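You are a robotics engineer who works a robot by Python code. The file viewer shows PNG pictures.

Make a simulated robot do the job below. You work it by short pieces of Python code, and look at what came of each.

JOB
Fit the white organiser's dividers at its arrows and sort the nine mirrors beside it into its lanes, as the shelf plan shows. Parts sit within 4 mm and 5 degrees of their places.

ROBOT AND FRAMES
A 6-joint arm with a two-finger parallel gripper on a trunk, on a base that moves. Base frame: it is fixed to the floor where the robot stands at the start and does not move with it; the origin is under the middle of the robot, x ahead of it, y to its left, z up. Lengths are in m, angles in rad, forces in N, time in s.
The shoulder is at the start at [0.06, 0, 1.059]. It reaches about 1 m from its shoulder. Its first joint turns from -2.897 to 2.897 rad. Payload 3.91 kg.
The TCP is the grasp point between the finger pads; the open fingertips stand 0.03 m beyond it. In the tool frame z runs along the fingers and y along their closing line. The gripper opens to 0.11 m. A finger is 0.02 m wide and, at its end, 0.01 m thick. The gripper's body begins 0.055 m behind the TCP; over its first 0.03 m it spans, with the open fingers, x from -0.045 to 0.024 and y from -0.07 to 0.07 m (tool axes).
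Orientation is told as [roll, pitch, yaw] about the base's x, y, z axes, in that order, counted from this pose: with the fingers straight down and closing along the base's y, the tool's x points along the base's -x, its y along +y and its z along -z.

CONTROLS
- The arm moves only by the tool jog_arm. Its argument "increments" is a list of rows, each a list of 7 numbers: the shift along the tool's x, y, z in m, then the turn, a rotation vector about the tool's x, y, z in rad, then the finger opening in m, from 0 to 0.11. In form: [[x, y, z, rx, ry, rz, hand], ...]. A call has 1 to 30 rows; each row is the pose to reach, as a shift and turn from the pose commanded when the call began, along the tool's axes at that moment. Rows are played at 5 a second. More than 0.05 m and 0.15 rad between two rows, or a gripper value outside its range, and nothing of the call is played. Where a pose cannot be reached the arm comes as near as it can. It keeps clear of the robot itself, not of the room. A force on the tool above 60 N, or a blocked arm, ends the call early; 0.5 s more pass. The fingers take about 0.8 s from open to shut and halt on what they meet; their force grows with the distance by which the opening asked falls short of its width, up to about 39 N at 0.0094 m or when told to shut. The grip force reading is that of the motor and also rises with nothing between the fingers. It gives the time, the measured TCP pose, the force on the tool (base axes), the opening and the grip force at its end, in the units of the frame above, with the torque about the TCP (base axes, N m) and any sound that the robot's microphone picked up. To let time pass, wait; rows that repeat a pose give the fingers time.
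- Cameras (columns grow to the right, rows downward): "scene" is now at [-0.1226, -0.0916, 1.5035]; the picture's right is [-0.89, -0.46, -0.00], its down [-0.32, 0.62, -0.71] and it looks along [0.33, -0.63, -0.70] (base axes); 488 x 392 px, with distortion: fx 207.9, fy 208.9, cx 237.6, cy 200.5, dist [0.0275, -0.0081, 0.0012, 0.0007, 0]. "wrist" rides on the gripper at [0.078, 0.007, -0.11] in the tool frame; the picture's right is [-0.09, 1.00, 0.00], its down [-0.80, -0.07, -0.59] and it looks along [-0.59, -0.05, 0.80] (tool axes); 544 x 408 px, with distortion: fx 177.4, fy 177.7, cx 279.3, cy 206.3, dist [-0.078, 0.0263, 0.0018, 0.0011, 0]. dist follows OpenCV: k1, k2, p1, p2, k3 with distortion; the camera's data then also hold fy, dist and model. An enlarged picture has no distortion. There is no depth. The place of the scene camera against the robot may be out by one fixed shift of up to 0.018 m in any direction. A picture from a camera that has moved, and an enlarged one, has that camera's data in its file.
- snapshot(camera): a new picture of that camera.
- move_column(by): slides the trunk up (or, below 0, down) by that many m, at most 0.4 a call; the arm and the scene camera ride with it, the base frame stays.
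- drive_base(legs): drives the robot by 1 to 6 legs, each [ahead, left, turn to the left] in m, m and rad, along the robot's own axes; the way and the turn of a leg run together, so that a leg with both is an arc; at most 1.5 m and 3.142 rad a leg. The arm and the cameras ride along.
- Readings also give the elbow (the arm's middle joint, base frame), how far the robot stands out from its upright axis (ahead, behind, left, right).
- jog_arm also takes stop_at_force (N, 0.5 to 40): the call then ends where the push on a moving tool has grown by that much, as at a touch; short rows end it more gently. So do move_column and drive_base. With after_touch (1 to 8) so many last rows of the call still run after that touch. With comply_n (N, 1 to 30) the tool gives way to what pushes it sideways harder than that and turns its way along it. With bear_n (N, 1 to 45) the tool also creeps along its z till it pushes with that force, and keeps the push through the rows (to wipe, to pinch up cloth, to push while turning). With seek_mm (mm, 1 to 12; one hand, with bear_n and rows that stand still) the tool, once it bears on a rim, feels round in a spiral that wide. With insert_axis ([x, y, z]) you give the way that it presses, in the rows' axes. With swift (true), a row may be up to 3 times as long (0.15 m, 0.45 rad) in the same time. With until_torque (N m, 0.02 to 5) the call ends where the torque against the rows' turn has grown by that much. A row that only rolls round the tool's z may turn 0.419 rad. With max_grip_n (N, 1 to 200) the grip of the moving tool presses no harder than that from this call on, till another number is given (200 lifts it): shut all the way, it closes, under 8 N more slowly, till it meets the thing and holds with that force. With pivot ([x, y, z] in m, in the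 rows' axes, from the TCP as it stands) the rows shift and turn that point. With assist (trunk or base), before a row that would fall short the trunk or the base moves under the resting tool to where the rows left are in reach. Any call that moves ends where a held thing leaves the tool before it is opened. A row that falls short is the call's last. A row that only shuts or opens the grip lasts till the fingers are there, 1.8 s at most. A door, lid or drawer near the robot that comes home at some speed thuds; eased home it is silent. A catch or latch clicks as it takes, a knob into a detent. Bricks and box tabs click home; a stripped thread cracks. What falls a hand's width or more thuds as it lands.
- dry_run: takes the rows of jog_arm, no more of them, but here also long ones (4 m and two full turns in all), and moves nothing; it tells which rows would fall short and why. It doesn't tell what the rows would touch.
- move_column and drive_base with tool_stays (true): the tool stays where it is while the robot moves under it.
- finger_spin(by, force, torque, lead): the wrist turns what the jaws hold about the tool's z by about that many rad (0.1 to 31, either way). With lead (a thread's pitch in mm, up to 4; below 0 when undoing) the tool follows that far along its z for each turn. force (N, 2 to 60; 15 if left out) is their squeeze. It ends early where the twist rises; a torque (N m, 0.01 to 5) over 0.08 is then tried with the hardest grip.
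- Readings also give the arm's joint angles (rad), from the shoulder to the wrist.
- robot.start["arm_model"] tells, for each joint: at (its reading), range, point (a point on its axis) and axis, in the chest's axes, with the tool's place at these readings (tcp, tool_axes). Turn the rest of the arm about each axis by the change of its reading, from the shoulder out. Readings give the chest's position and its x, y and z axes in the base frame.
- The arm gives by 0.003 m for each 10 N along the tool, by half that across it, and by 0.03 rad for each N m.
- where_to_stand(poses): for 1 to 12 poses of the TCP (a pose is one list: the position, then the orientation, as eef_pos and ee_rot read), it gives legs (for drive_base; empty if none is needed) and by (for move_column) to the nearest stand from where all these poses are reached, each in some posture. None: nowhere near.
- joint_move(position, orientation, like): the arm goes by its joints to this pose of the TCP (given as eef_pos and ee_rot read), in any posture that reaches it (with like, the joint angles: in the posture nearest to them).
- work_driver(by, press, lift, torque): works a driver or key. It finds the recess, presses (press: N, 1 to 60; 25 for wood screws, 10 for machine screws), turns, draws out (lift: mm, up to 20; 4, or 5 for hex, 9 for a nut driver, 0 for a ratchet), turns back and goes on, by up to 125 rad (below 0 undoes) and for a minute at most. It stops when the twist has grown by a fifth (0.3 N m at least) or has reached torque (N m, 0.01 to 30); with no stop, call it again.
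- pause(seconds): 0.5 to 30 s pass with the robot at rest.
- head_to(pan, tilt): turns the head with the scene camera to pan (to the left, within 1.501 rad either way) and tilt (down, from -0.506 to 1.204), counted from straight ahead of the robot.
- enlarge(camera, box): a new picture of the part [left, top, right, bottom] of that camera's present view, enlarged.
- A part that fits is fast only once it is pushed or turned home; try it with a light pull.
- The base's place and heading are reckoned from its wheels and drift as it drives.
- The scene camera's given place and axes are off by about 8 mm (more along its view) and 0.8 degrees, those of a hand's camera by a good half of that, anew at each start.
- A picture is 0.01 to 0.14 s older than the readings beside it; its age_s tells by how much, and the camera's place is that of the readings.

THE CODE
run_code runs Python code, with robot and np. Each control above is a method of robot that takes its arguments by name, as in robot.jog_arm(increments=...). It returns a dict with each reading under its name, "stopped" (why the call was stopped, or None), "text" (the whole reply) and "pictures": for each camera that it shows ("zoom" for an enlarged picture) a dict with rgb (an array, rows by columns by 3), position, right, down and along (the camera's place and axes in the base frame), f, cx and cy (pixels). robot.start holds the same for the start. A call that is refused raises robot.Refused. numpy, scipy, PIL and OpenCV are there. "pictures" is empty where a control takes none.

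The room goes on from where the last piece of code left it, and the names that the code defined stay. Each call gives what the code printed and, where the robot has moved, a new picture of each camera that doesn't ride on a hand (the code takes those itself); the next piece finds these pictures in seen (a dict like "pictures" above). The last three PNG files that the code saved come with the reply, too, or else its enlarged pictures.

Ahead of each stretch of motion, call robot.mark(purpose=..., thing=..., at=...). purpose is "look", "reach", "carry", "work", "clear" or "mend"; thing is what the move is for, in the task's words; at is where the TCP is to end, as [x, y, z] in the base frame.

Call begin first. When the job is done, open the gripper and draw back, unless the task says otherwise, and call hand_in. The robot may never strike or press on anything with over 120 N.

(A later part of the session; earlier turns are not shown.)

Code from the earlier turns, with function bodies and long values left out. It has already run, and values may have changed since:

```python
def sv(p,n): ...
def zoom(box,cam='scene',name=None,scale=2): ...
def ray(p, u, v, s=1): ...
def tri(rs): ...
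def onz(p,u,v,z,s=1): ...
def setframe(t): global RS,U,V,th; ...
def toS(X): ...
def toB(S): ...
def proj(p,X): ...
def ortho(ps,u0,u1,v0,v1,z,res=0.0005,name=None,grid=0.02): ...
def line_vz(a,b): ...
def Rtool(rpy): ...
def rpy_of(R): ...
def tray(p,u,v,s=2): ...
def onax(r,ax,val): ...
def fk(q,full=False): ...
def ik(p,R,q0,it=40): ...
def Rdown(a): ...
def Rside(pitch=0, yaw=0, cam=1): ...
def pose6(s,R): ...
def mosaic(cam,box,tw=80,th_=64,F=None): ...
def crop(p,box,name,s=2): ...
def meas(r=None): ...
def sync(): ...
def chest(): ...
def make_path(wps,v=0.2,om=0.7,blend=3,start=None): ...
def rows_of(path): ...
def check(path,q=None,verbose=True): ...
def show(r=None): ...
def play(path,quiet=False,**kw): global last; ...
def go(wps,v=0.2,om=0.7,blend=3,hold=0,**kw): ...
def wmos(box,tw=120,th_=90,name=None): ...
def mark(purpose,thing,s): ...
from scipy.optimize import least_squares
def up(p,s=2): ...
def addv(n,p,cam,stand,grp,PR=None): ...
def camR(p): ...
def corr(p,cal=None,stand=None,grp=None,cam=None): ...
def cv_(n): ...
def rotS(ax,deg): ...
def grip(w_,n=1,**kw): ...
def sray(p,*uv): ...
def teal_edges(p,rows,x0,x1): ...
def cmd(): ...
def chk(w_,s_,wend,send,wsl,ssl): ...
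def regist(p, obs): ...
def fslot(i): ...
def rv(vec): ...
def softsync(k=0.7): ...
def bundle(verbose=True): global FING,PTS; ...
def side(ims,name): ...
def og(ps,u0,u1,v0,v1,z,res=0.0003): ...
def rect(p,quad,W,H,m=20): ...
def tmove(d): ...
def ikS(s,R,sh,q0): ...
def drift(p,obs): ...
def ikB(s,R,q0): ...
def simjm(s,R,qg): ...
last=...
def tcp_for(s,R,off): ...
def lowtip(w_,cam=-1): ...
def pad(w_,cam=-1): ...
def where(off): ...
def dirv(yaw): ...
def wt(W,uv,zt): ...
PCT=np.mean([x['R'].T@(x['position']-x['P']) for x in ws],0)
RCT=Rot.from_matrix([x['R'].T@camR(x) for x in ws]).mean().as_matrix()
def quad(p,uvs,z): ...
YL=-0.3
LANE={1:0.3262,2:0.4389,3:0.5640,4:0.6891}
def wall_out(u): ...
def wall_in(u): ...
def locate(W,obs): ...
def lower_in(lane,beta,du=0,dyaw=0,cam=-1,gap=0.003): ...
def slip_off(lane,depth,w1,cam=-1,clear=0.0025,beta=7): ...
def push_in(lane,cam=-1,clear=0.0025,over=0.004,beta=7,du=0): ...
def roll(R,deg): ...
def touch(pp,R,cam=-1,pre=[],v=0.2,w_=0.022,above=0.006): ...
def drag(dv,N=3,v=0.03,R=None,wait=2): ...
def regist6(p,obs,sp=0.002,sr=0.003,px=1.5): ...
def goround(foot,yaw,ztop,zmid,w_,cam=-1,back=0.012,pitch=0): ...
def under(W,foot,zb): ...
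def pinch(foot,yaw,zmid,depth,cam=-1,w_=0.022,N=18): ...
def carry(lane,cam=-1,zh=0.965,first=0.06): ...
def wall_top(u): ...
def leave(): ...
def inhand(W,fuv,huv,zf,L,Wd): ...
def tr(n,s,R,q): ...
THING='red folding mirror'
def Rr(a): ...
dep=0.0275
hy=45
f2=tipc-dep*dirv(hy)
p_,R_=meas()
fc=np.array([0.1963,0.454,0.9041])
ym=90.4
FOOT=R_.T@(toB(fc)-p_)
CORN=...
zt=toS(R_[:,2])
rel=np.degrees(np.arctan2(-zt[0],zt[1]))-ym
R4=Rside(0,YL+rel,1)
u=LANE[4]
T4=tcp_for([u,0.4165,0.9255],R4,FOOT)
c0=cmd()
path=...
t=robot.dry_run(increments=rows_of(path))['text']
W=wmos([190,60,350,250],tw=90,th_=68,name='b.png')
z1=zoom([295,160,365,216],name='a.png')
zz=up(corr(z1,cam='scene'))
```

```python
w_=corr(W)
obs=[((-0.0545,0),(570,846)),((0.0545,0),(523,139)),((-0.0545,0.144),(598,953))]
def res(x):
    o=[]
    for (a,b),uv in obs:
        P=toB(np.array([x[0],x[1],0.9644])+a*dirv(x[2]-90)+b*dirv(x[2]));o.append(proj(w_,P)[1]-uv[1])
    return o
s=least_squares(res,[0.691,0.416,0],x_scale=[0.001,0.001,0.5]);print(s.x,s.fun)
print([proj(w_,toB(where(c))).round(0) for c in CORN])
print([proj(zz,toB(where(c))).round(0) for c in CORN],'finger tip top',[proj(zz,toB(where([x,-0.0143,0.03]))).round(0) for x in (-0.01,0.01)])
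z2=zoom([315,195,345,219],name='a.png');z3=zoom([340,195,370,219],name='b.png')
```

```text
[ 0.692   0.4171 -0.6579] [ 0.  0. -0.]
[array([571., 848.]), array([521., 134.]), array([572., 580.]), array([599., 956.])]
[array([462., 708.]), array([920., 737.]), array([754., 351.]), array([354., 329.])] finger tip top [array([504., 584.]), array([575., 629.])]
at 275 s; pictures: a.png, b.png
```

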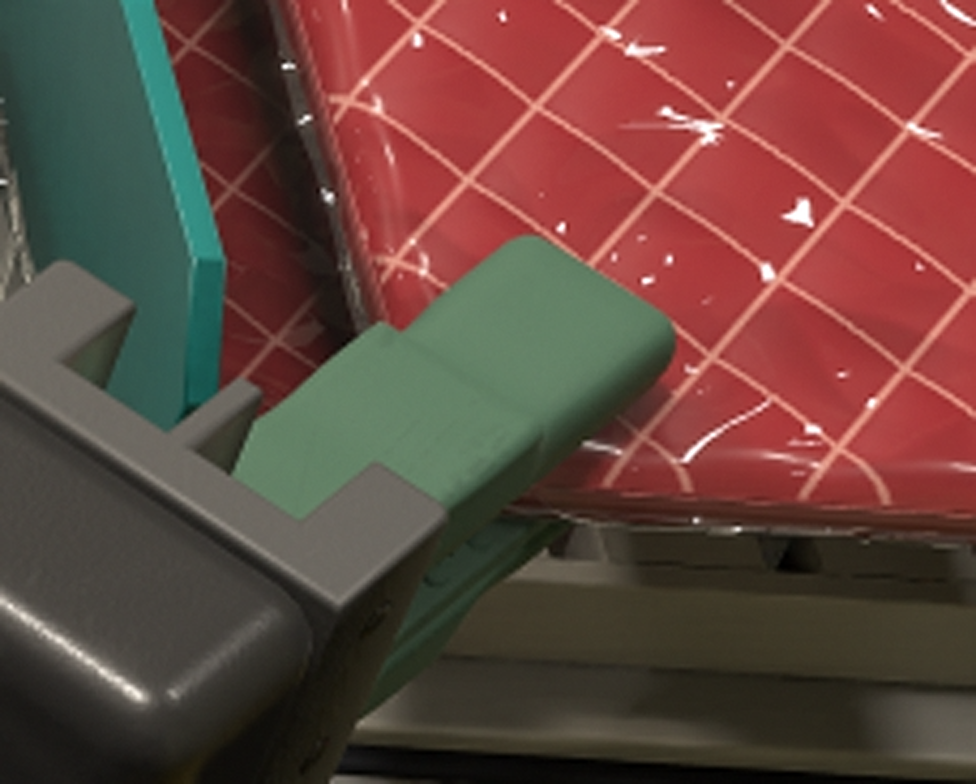

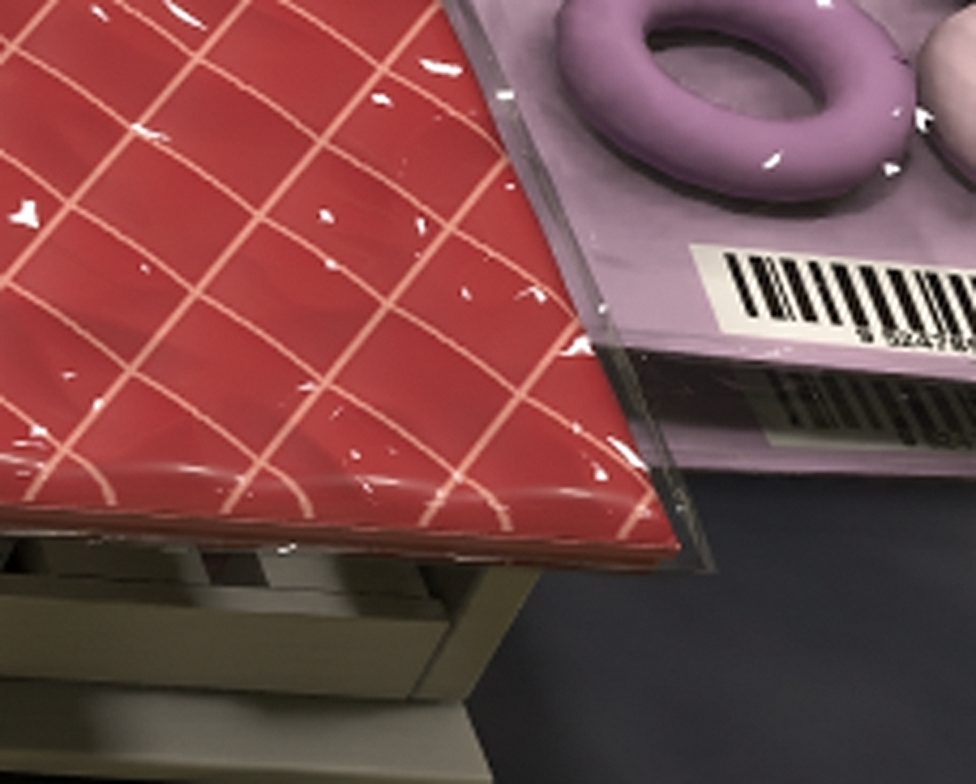

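```python
softsync(0.9)
T=T4+[-0.0003,-0.0012,0]
go([(T+[0,0,0.008],R4,0)],v=0.05,om=0.3,blend=2)
r=go([(T+[0,0,-0.004],R4,0)],v=0.015,blend=1,stop_at_force=2.2)
print([where(c).round(4) for c in CORN],where([-0.01,0,0.03]))
W=wmos([190,60,350,250],tw=90,th_=68,name='b.png')
z1=zoom([295,165,365,221],name='a.png')
```

```text
t 276.7 S [0.6324 0.416  0.9343] err mm [ 0.3 -1.2  0.8] rot err [ 0.004 -0.004 -0.001] F [ 0.3 -0.8 -1. ] T [-0.07  0.05  0.01] w 0.0086 g 28.5 stop None chz 1.0574
t 278.3 S [0.6319 0.4179 0.926 ] err mm [0. 0. 0.] rot err [0. 0. 0.] F [ 0.7 -0.4  0. ] T [-0.01  0.04  0.01] w 0.0086 g 27.7 stop stopped in row 5: the force on the tool changed by as much as was asked; the commanded pose now lies on the row's line, as far along as the tool got chz 1.0574
[array([0.6341, 0.4164, 0.926 ]), array([0.7431, 0.4156, 0.9265]), array([0.7441, 0.5596, 0.9275]), array([0.6351, 0.5603, 0.927 ])] [0.6464 0.446  0.9263]
at 278 s; pictures: scene, b.png, a.png
```

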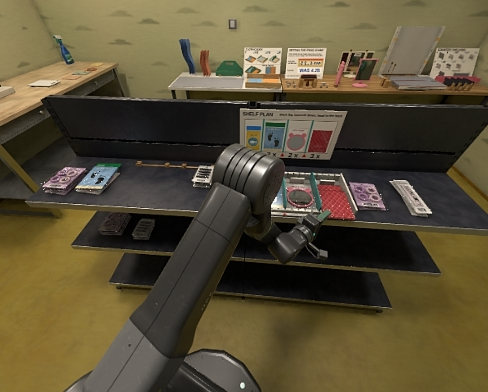

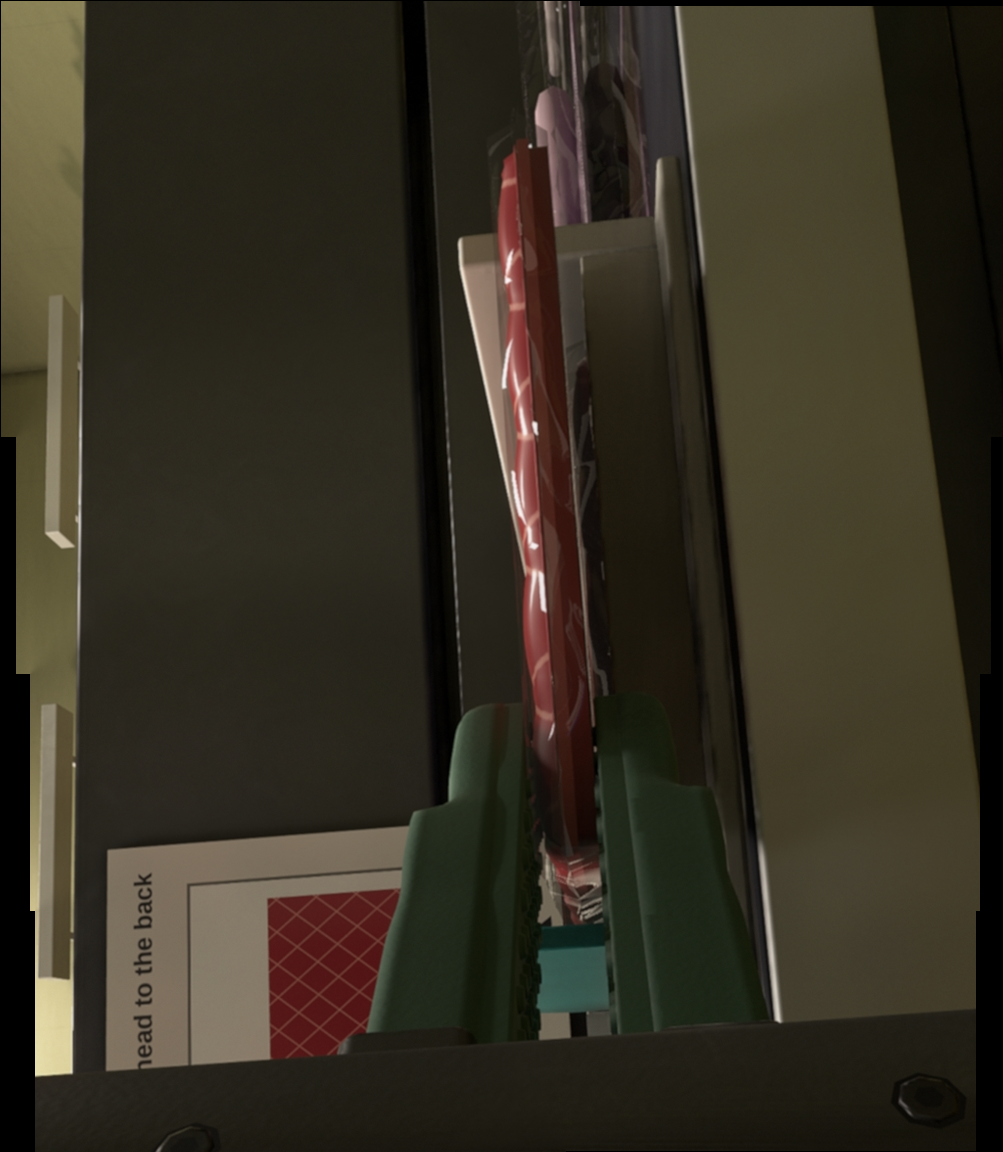

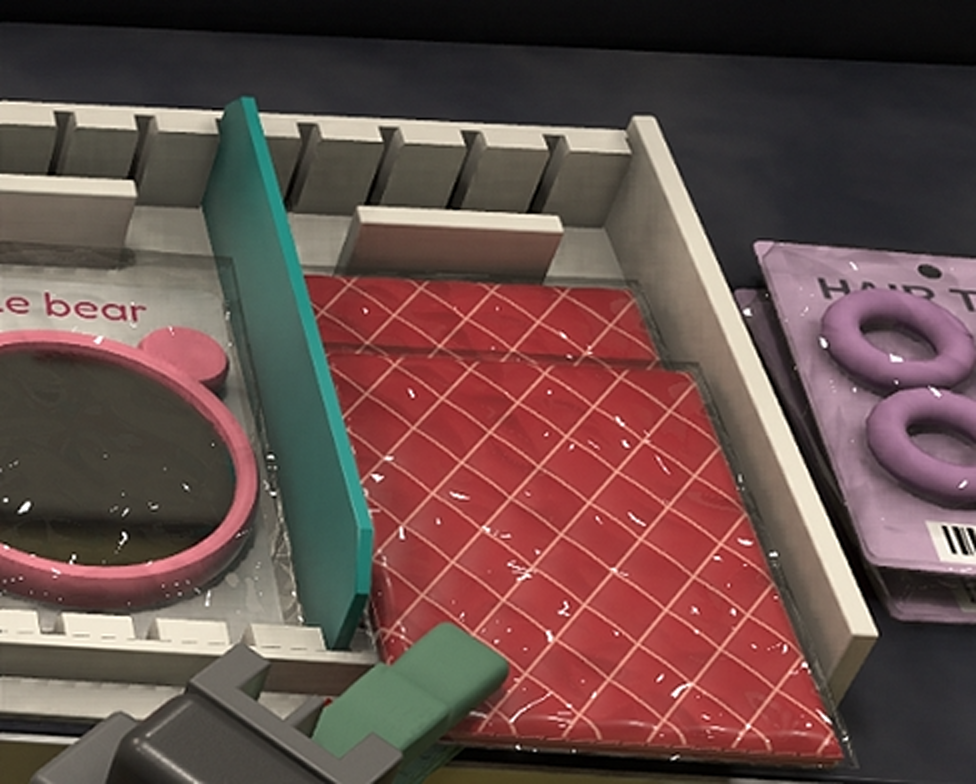

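```python
zz=up(corr(z1,cam='scene'))
P=np.array([toS(onz(zz,*uv,0.9265)) for uv in [(692,372),(842,753)]]);print(P.round(4),'2nd red BR',toS(onz(zz,630,290,0.918)).round(4),'wall inner top',[toS(onz(zz,*uv,0.9403)).round(4) for uv in [(855,633),(633,116)]])
assert abs(P[:,0].mean()-0.0545-LANE[4])<0.0035
u=LANE[4];Rp=Rside(7,YL,1);w1=0.018
mark('work',THING,tcp_for([u,wall_in(u)+0.003,wall_top(u)+0.0125],Rp,pad(w1,1)))
grip(w1,max_grip_n=200)
Tp=tcp_for([u,0.405,wall_top(u)+0.0125],Rp,pad(w1,1))
r=go([(cmd()+[-0.004,-0.042,0.0003],Rside(0,-42,1),w1,0.07),(Tp,Rp,w1,0.1)],blend=2,om=0.6)
print(where(pad(last['width'],1)))
W=wmos([190,60,350,250],tw=90,th_=68,name='b.png')
z1=zoom([295,170,375,234],name='a.png')
```

```text
[[0.7449 0.5635 0.9265]
 [0.743  0.4194 0.9265]] 2nd red BR [0.7421 0.6094 0.918 ] wall inner top [array([0.75  , 0.4487, 0.9403]), array([0.7503, 0.6668, 0.9403])]
t 279.1 S [0.6305 0.4168 0.9257] err mm [-1.4 -1.2 -0.3] rot err [-0.011  0.001  0.001] F [-0.6  0.5  0.2] T [-0.    0.04 -0.02] w 0.0186 g 0.0 stop None chz 1.0574
t 281.7 S [0.6889 0.3741 0.9443] err mm [-0.  -2.2  0.6] rot err [-0.01   0.004  0.002] F [ 0.1  0.3 -0.6] T [0.05 0.01 0.  ] w 0.0186 g 0.0 stop None chz 1.0589
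[0.689  0.4026 0.9311]
at 282 s; pictures: scene, b.png, a.png
```

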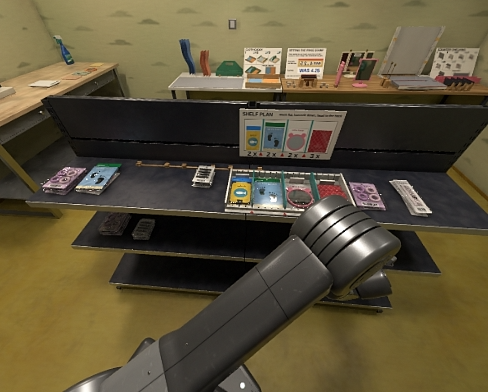

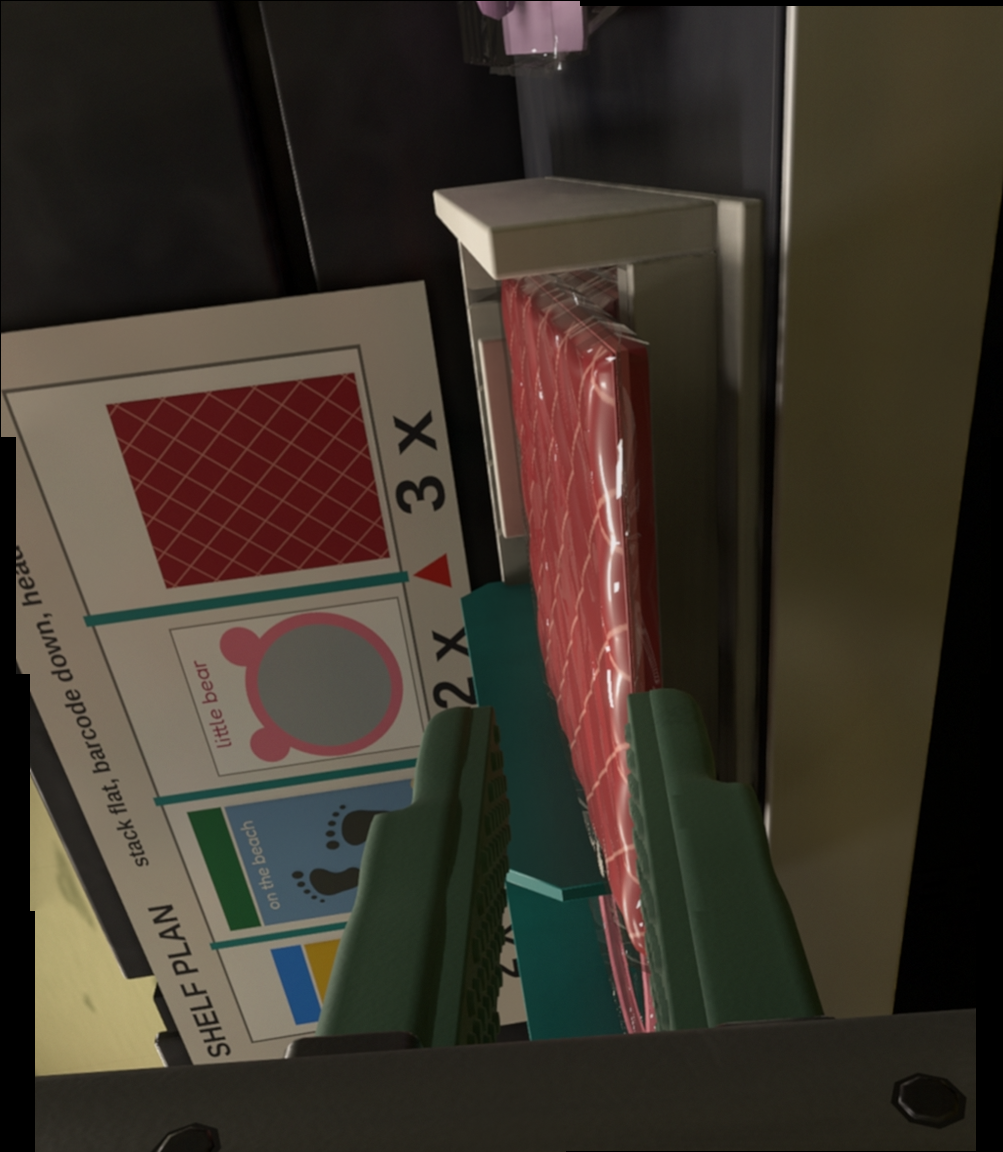

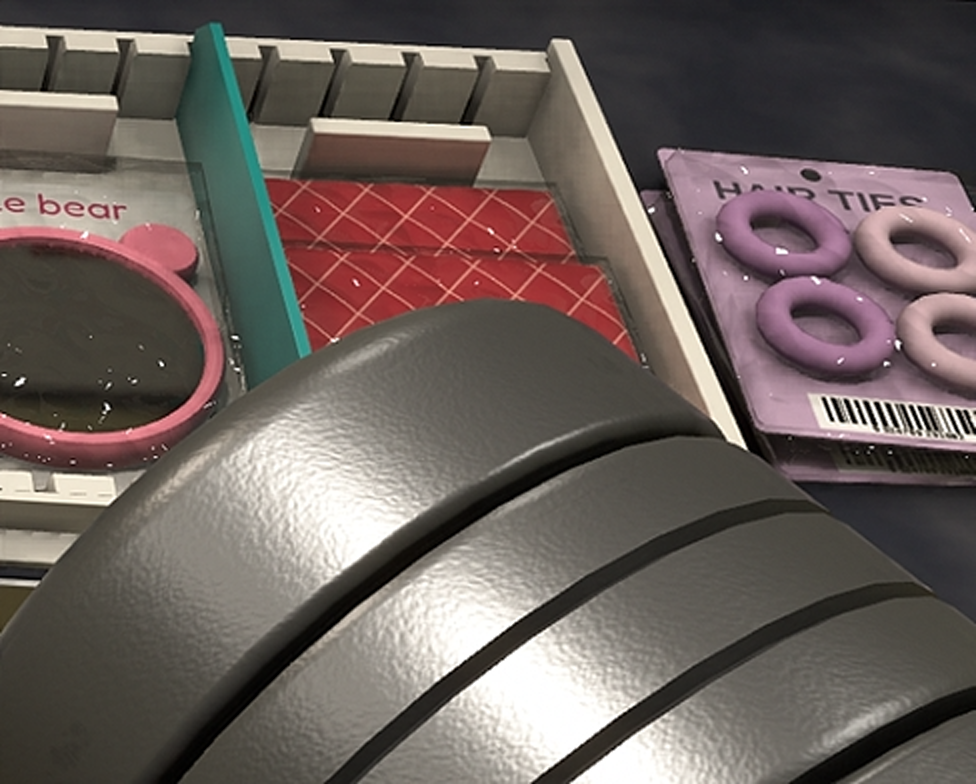

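```python
r=push_in(4,cam=1,clear=0.0025,over=0.003)
W=wmos([190,60,350,250],tw=90,th_=68,name='b.png')
z1=zoom([295,165,365,221],name='a.png')
zA_new=zoom([70,155,130,203],name='c.png')
```

```text
t 284.6 S [0.6877 0.4332 0.9442] err mm [-1.2 -2.   0.3] rot err [-0.008  0.004  0.002] F [ 0.5 -0.1  0.1] T [-0.01 -0.01  0.02] w 0.0186 g 0.1 stop None chz 1.0589
pad tip [0.6878 0.4618 0.9311] wall in 0.4608545
at 285 s; pictures: scene, b.png, a.png, c.png
```

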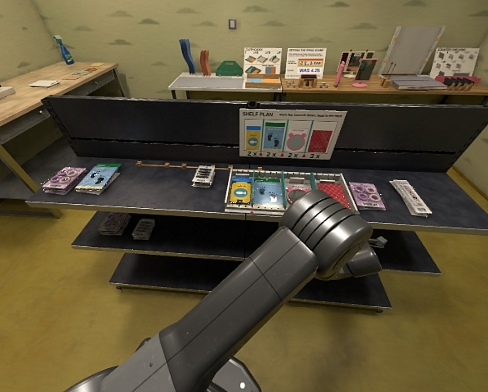

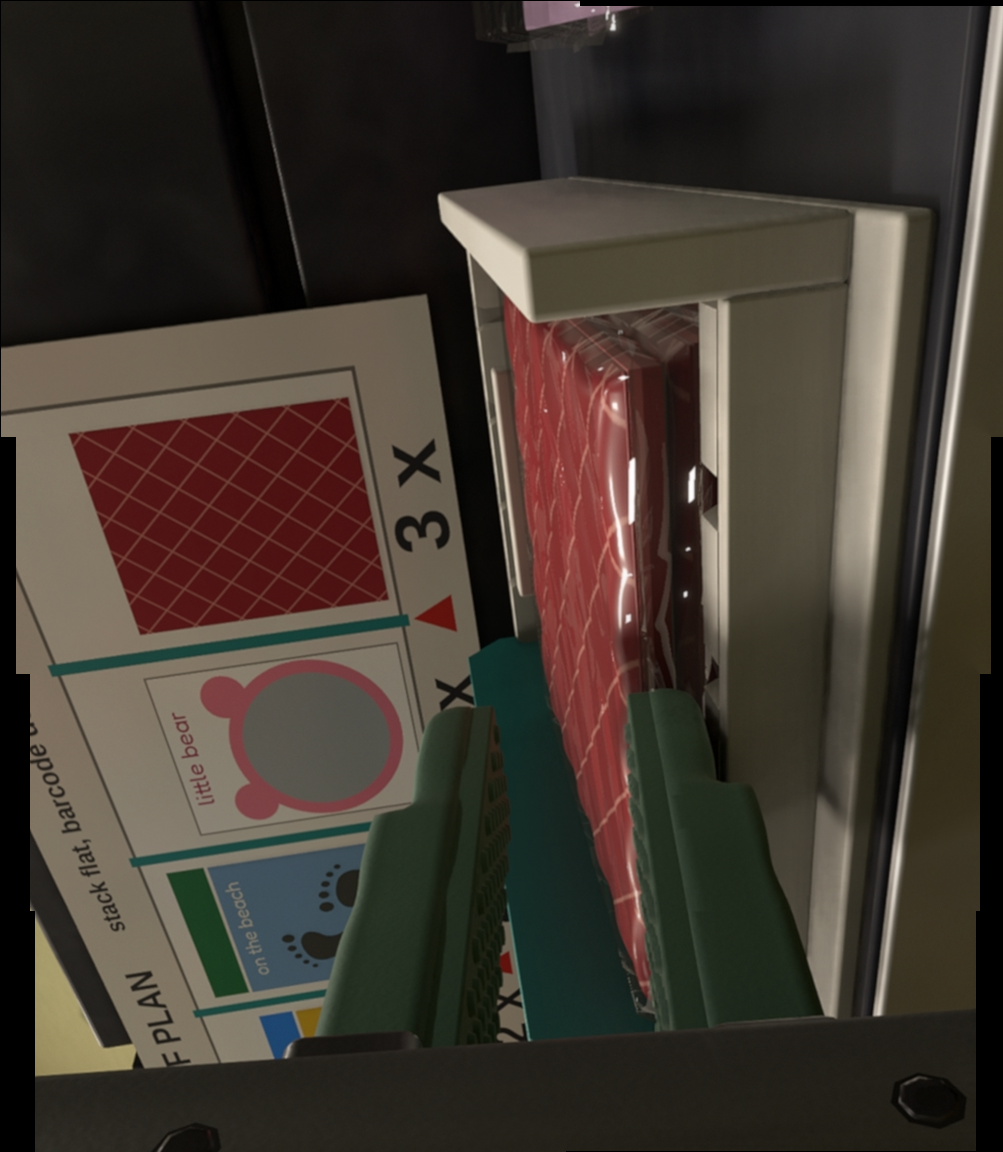

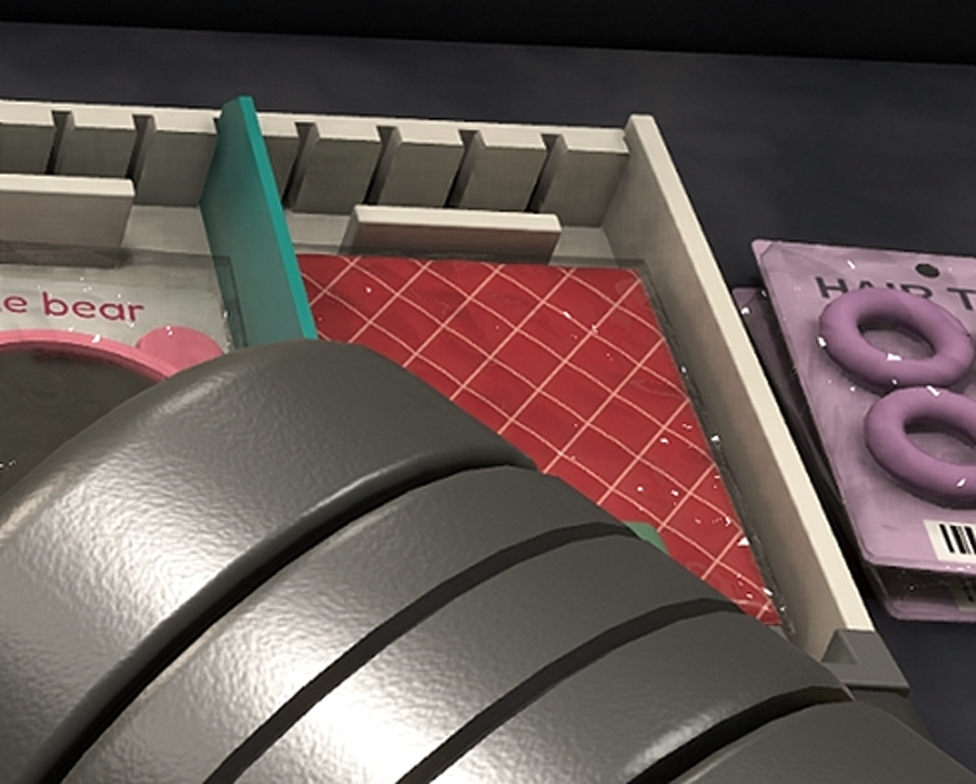

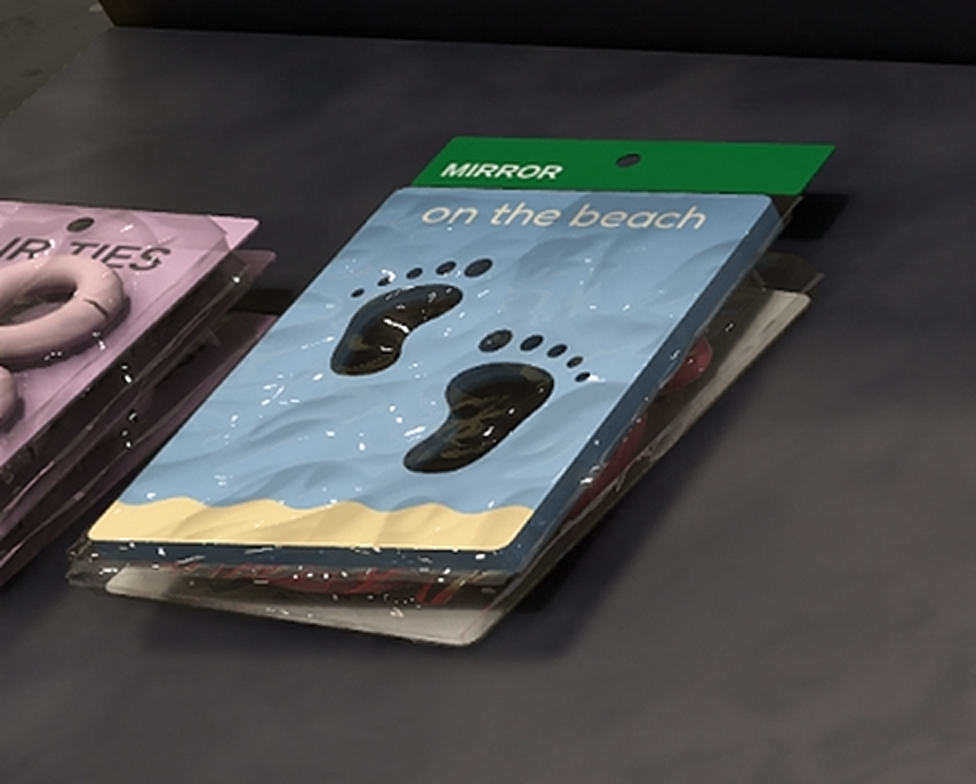

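```python
zz=up(corr(z1,cam='scene'))
print('3rd red',np.array([toS(onz(zz,*uv,0.9265)) for uv in [(638,271),(300,254),(776,620)]]).round(4),'stop',toS(onz(zz,357,220,0.9339)).round(4),toS(onz(zz,560,229,0.9339)).round(4))
w_=corr(W)
print([ (n,proj(w_,PTS[n]).round(0)) for n in ['rwall TFO','rwall TFI','lip FR']])
for v_ in (0.463,0.465,0.467): print(v_,proj(w_,toB([0.743,v_,0.9265])).round(0))
zA=up(corr(zA_new,cam='scene'))
for z_ in (0.921,0.9235):
    Q=quad(zA,[(84,539),(507,549),(773,196),(399,190)],z_)
print('header',[toS(onz(zA,*uv,0.918)).round(4) for uv in [(456,136),(836,145)]])
q0=np.array(last['joint angles'])
for cam in (1,-1):
    q=q0 if cam==1 else np.array([1.7,1.05,0,1.76,-0.56,-1.17,1.74])
    q=tr('mid',[0.1,0.45,0.99],Rside(15,0,cam),q)
    q=tr('touch',[-0.31,0.57,0.955],Rside(27,5,cam),q)
    q=tr('pinch',[-0.30,0.42,0.92],Rside(0,5,cam),q)
```

```text
3rd red [[0.7419 0.6076 0.9265]
 [0.6426 0.6079 0.9265]
 [0.7406 0.4648 0.9265]] stop [0.6591 0.6162 0.9339] [0.7189 0.6166 0.9339]
[('rwall TFO', array([529., 238.])), ('rwall TFI', array([533., 301.])), ('lip FR', array([897., 207.]))]
0.463 [636. 340.]
0.465 [633. 338.]
0.467 [630. 336.]
foot [-0.3092  0.5072  0.921 ] head [-0.3149  0.6588  0.921 ] len 0.1518 wid 0.1099 yaw 2.13 2.64
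foot [-0.3063  0.5045  0.9235] head [-0.3119  0.6556  0.9235] len 0.1511 wid 0.1094 yaw 2.13 2.64
header [array([-0.3716,  0.6872,  0.918 ]), array([-0.2575,  0.6913,  0.918 ])]
mid [ 0.85  0.8   0.    1.82  0.44 -0.83 -1.79] 0.0001
touch [ 0.49  1.2   0.    0.67  1.97 -0.58 -3.  ] 0.0922
pinch [ 0.21  1.23  0.    1.13  1.04 -1.11 -2.23] 0.0
mid [ 0.85  0.8   0.    1.82  0.44 -0.83  1.35] 0.0
touch [ 0.49  1.2   0.    0.67  1.97 -0.58 -0.17] 0.0
pinch [ 0.21  1.23  0.    1.13  1.04 -1.11  0.91] 0.0
at 285 s; pictures: none, as the robot has not moved
```

```python
THING='on the beach mirror'
softsync(0.6)
yw=2.4;foot=np.array([-0.307,0.502,0]);pp=foot+0.088*dirv(yw)+[0,0,0.926];Rt_=Rside(29,yw,-1)
mark('reach',THING,tcp_for(pp,Rt_,lowtip(0.022)))
pre=[leave(),([0.58,0.39,0.99],roll(Rside(7,0,1),20),0.022),([0.32,0.41,1.0],roll(Rside(10,0,1),75),0.022),([0.05,0.45,1.005],roll(Rside(16,1,1),130),0.022),([-0.21,0.51,1.0],Rside(26,yw,-1),0.022)]
pth=make_path(pre+[(tcp_for(pp+[0,0,0.024],Rt_,lowtip(0.022)),Rt_,0.022)],v=0.23);check(pth)
t=robot.dry_run(increments=rows_of(pth[::2]+[pth[-1]]))['text'];print(t);assert 'every row' in t
cs=np.array([toS(p+R@np.array([0.1,0,-0.09])) for p,R,w in pth]);print(cs[::3].round(3));assert not ((cs[:,1]>0.40)&(cs[:,2]<0.96)).any()
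r=touch(pp,Rt_,pre=pre,v=0.23,above=0.010)
z1=zoom([60,150,140,214],name='a.png')
zo=zoom([265,160,365,240],name='c.png')
```

```text
rows 29 ik err 0.0001 max dq [0.11 0.09 0.   0.17 0.18 0.06 0.16] 
 qmin [ 0.5   0.76  0.    0.62 -1.13 -1.12 -0.96] qmax [ 2.12  1.25  0.    2.    2.11 -0.56  0.34] qend [ 0.5   1.19  0.    0.62  2.11 -0.65 -0.3 ]
every row is in reach
[[ 0.787  0.337  0.958]
 [ 0.717  0.301  0.968]
 [ 0.585  0.298  0.947]
 [ 0.444  0.301  0.927]
 [ 0.294  0.309  0.92 ]
 [ 0.139  0.323  0.93 ]
 [-0.01   0.342  0.955]
 [-0.156  0.376  0.991]
 [-0.286  0.418  1.032]
 [-0.394  0.484  1.027]]
rows 30 ik err 0.0001 max dq [0.11 0.09 0.   0.17 0.18 0.06 0.16] 
 qmin [ 0.5   0.76  0.    0.62 -1.13 -1.12 -0.96] qmax [ 2.12  1.25  0.    2.    2.09 -0.56  0.34] qend [ 0.5   1.21  0.    0.62  2.08 -0.65 -0.27]
t 291.5 S [-0.3101  0.5742  0.9634] err mm [-0.1 -1.2 -4.1] rot err [-0.005 -0.005  0.001] F [ 0.4 -0.5 -0.5] T [0.02 0.02 0.02] w 0.0216 g 0.0 stop None chz 1.0584
t 293.1 S [-0.3101  0.5744  0.9568] err mm [0. 0. 0.] rot err [0. 0. 0.] F [-0.5 -0.5  1.3] T [ 0.06  0.03 -0.01] w 0.0213 g 0.0 stop stopped in row 5: the force on the tool changed by as much as was asked; the commanded pose now lies on the row's line, as far along as the tool got chz 1.0584
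tip [-0.3107  0.5888  0.9252]
at 293 s; pictures: scene, a.png, c.png
```

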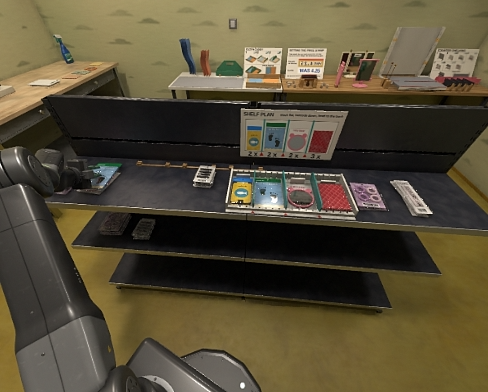

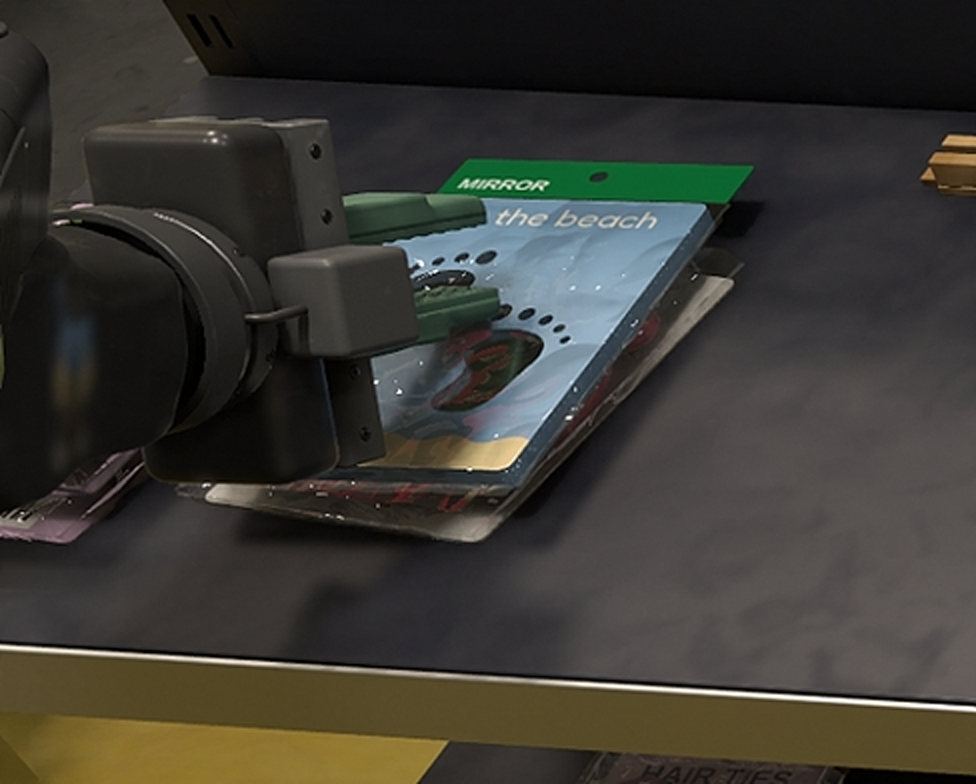

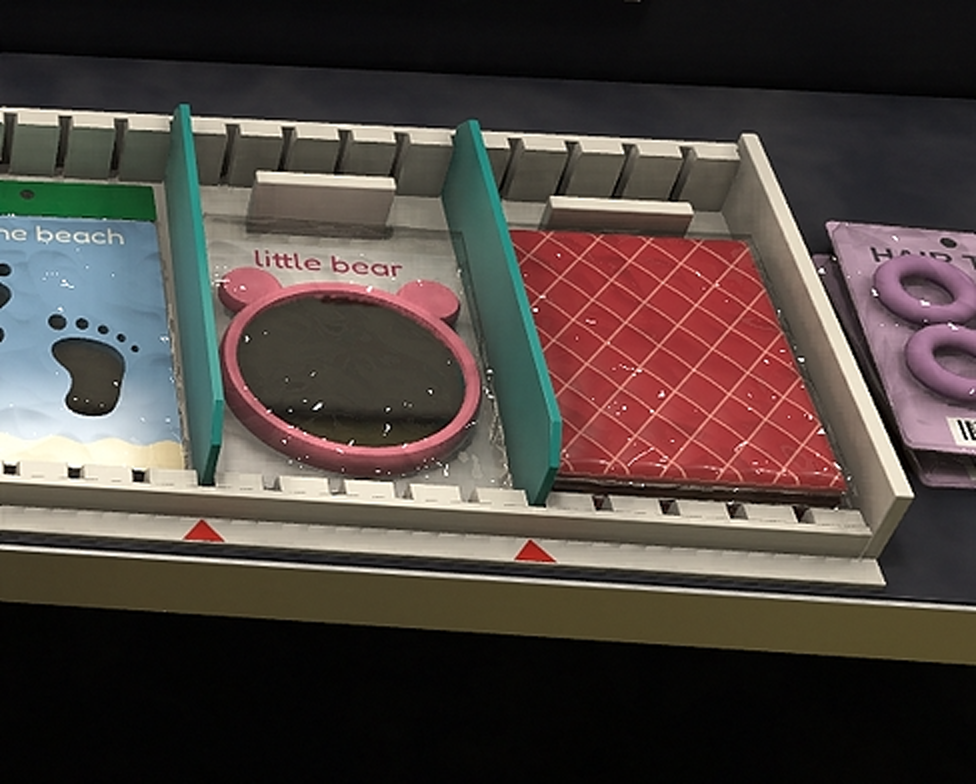

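```python
dv=np.array([0.003,-0.069,0])
mark('work',THING,cmd()+dv)
r=drag(dv,v=0.04)
print(where(lowtip(0.022)))
z1=zoom([50,155,130,219],name='a.png')
W=wmos([150,40,390,250],name='b.png')
```

```text
t 295.9 S [-0.3067  0.5071  0.9565] err mm [ 0.3  1.7 -0.3] rot err [0.004 0.001 0.   ] F [-0.2  0.2  4.3] T [ 0.11 -0.    0.  ] w 0.0208 g 0.1 stop None chz 1.0585
[-0.3074  0.5216  0.925 ]
at 296 s; pictures: scene, a.png, b.png
```

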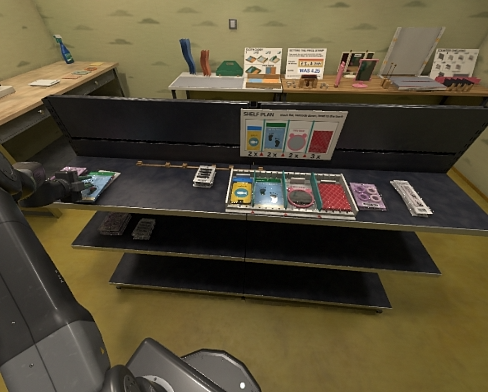

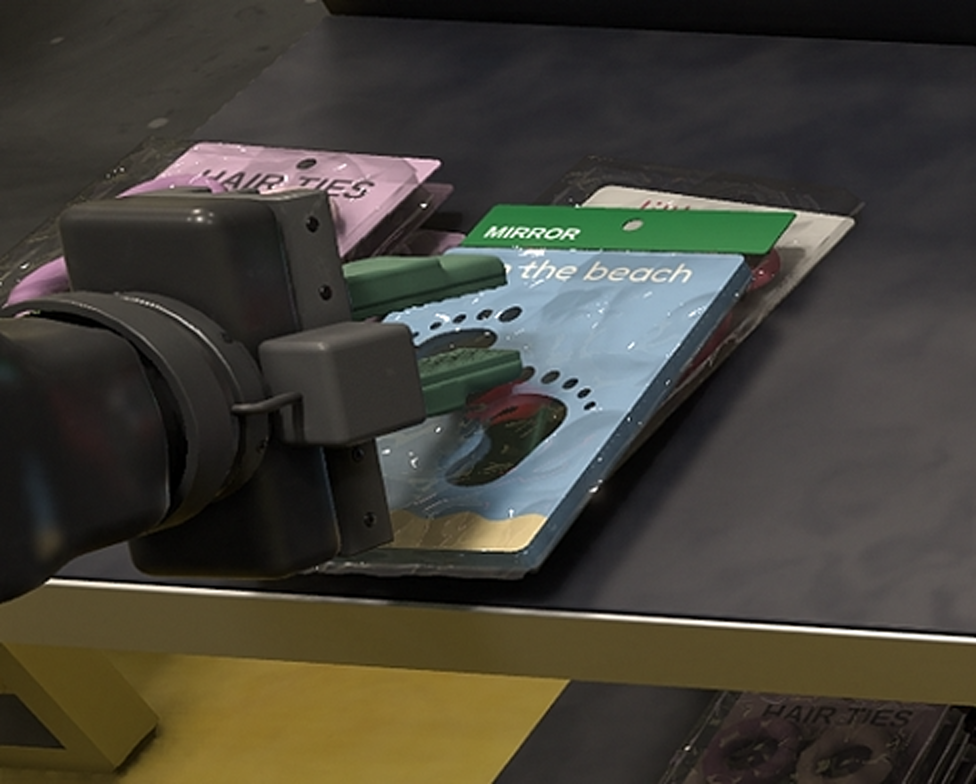

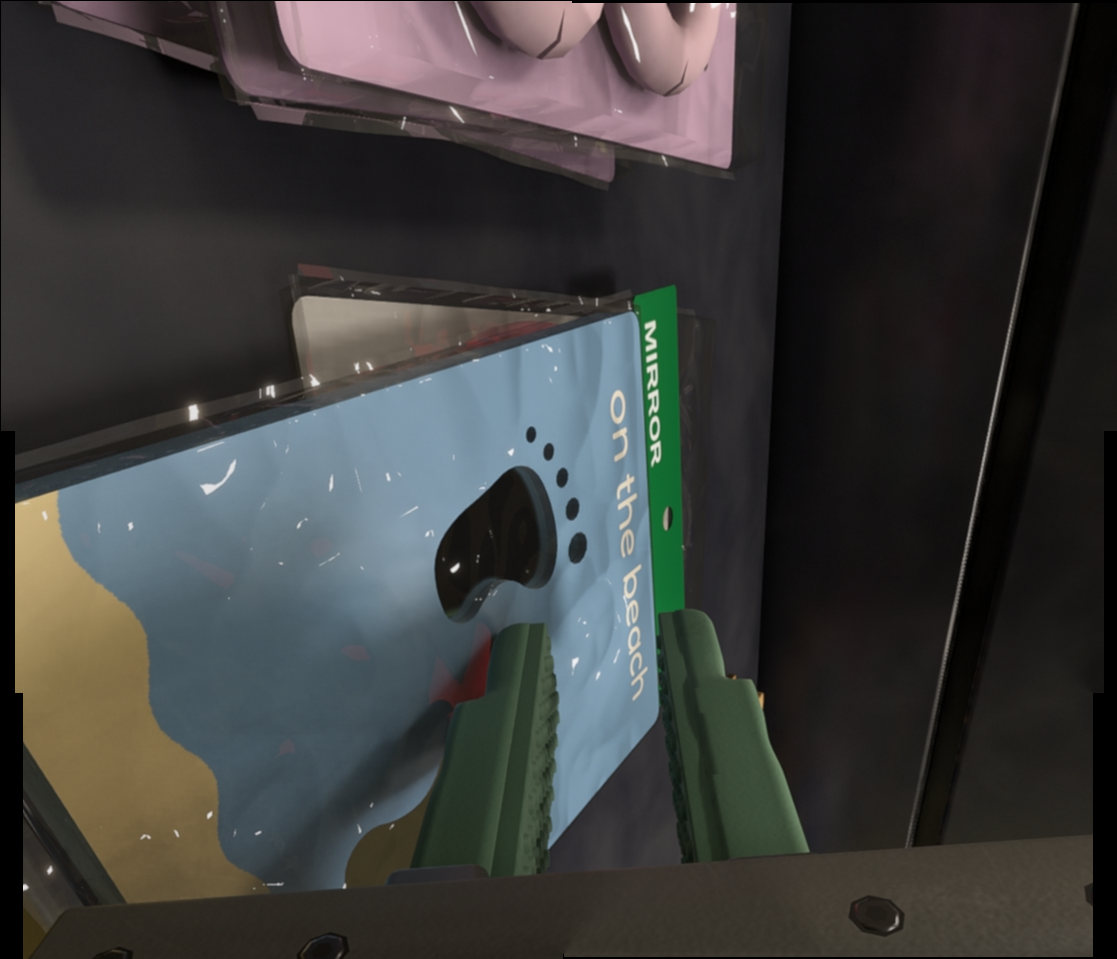

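```python
w_=corr(W);zz=up(corr(z1,cam='scene'))
for z_ in (0.9235,):
    P=np.array([toS(onz(w_,*uv,z_)) for uv in [(16,503),(637,310),(659,718),(25,745),(127,903)]]);print(P.round(4))
    d=P[1]-P[0];print('yaw',np.degrees(np.arctan2(-d[0],d[1])),'wid',np.linalg.norm(P[2]-P[1]))
    P2=np.array([toS(onz(zz,*uv,z_)) for uv in [(526,552),(745,253),(447,249)]]);print(P2.round(4))
    d=P2[1]-P2[0];print('yaw',np.degrees(np.arctan2(-d[0],d[1])))
foot=np.array([-0.3045,0.4345,0]);yw=2.4
assert abs((P[0,0]+P2[0,0])/2-foot[0])<0.003 and abs(P[4,1]-0.0025-foot[1])<0.003
mark('reach',THING,tcp_for(foot+0.021*dirv(yw)+[0,0,0.9222],Rside(0,yw,-1),[0,0,0.03]))
r=goround(foot,yw,0.925,0.9222,0.017,back=0.011)
print(where([0,0,0.03]))
W=wmos([190,60,350,250],tw=90,th_=68,name='b.png')
z1=zoom([50,155,130,219],name='a.png')
```

```text
[[-0.362   0.4467  0.9235]
 [-0.3672  0.5853  0.9235]
 [-0.2583  0.5893  0.9235]
 [-0.3392  0.4366  0.9235]
 [-0.3149  0.4375  0.9235]]
yaw 2.1466423745535272 wid 0.10896735266102173
[[-0.2468  0.4382  0.9235]
 [-0.2551  0.5916  0.9235]
 [-0.3639  0.5851  0.9235]]
yaw 3.095483998327995
t 298.0 S [-0.3019  0.3947  0.922 ] err mm [ 0.9  1.1 -0.2] rot err [0.    0.001 0.006] F [0.6 0.5 0.7] T [-0.04  0.01  0.01] w 0.0186 g 0.1 stop None chz 1.0582
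[-0.3033  0.4246  0.922 ]
at 298 s; pictures: scene, b.png, a.png
```

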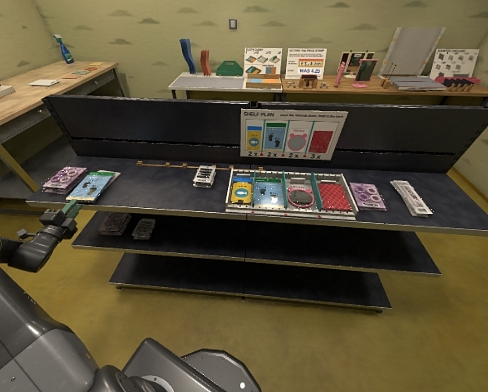

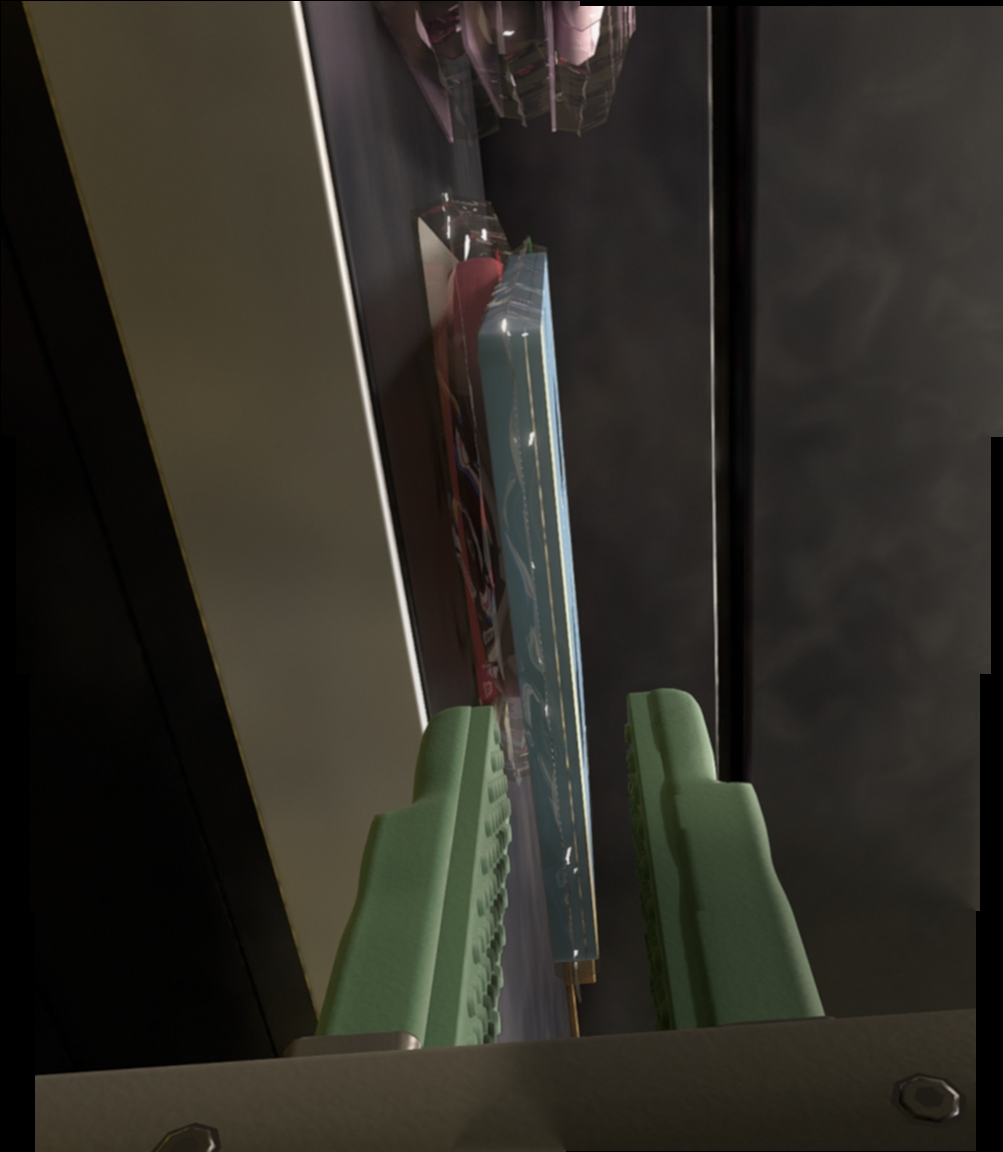

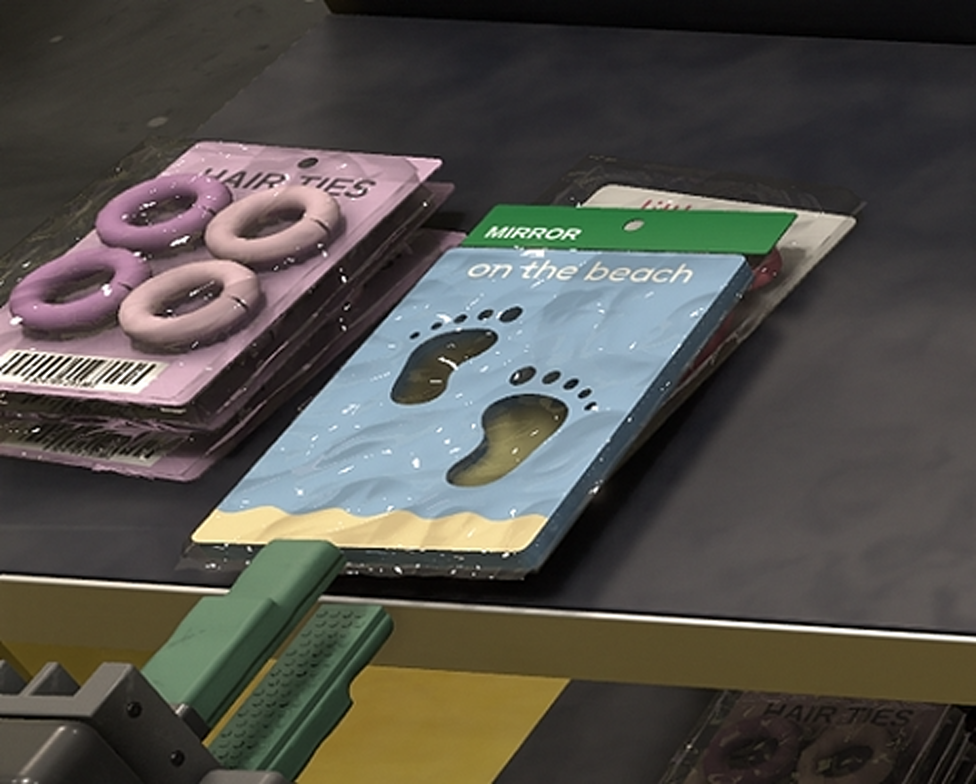

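```python
def wtx(W,uv,xt):
    w_=corr(W);o,d=ray(w_,*uv);Rt=camR(w_)@RCT.T;return onax((PCT,Rt.T@d),0,xt)
for n,uv,z_ in [('shelf',(428,700),0.0415),('shelf',(305,0),0.045),('bottom',(527,720),0.043),('top',(585,720),0.043),('FL bot',(479,337),0.043),('FL top',(541,332),0.043),('FR bot',(554,961),0.043),('FR top',(598,958),0.043)]: print(n,wt(W,uv,z_).round(4))
for n,uv in [('back tip',(424,733)),('back at step',(413,803)),('step',(372,820)),('pad',(494,708)),('upad',(629,695)),('uback',(703,715))]: print(n,wtx(W,uv,0.009).round(4))
zz=up(corr(z1,cam='scene'));Q=quad(zz,[(187,543),(526,552),(745,253),(447,249)],0.9235)
W2=wmos([240,160,310,212],tw=80,th_=60,name='b.png')
```

```text
shelf [ 0.006  -0.022   0.0415]
shelf [ 0.0919 -0.0223  0.045 ]
bottom [ 0.0002 -0.0066  0.043 ]
top [-0.0006  0.0029  0.043 ]
FL bot [ 0.0565 -0.0069  0.043 ]
FL top [0.0563 0.0014 0.043 ]
FR bot [-0.0517 -0.007   0.043 ]
FR top [-0.0517  0.0016  0.043 ]
back tip [ 0.009  -0.0203  0.0238]
back at step [ 0.009  -0.0197  0.004 ]
step [ 0.009  -0.0246  0.0005]
pad [ 0.009  -0.0104  0.0301]
upad [0.009  0.01   0.0307]
uback [0.009  0.02   0.0221]
foot [-0.3024  0.4354  0.9235] head [-0.3098  0.5879  0.9235] len 0.1527 wid 0.1097 yaw 2.78 3.03
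at 298 s; pictures: b.png
```

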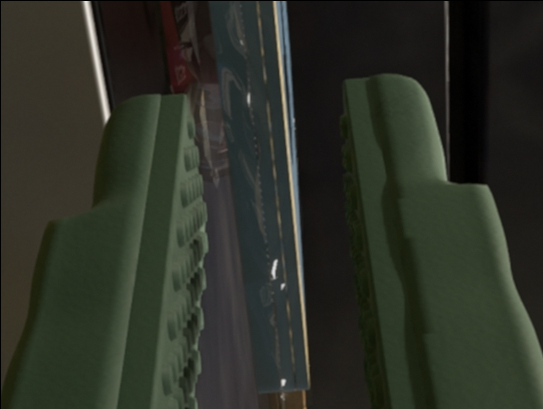

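```python
foot=np.array([-0.3043,0.4343,0]);yw=2.6
r=pinch(foot,yw,0.9226,0.021,w_=0.017,N=20)
W=wmos([190,60,350,250],tw=90,th_=68,name='b.png')
z1=zoom([50,155,130,219],name='a.png')
```

```text
t 299.8 S [-0.3037  0.4244  0.9221] err mm [ 0.2 -0.9 -0.5] rot err [-0.002  0.001  0.002] F [-0.2  0.2 -0.2] T [ 0.01  0.04 -0.03] w 0.0186 g 0.1 stop None chz 1.0582
t 300.8 S [-0.3037  0.424   0.9217] err mm [ 0.2 -1.3 -0.9] rot err [-0.001  0.001 -0.008] F [-1.   0.5 -0.4] T [-0.09 -0.01  0.01] w 0.0083 g 22.3 stop None chz 1.0582
tips [-0.3048  0.454   0.9217]
at 301 s; pictures: scene, b.png, a.png
```

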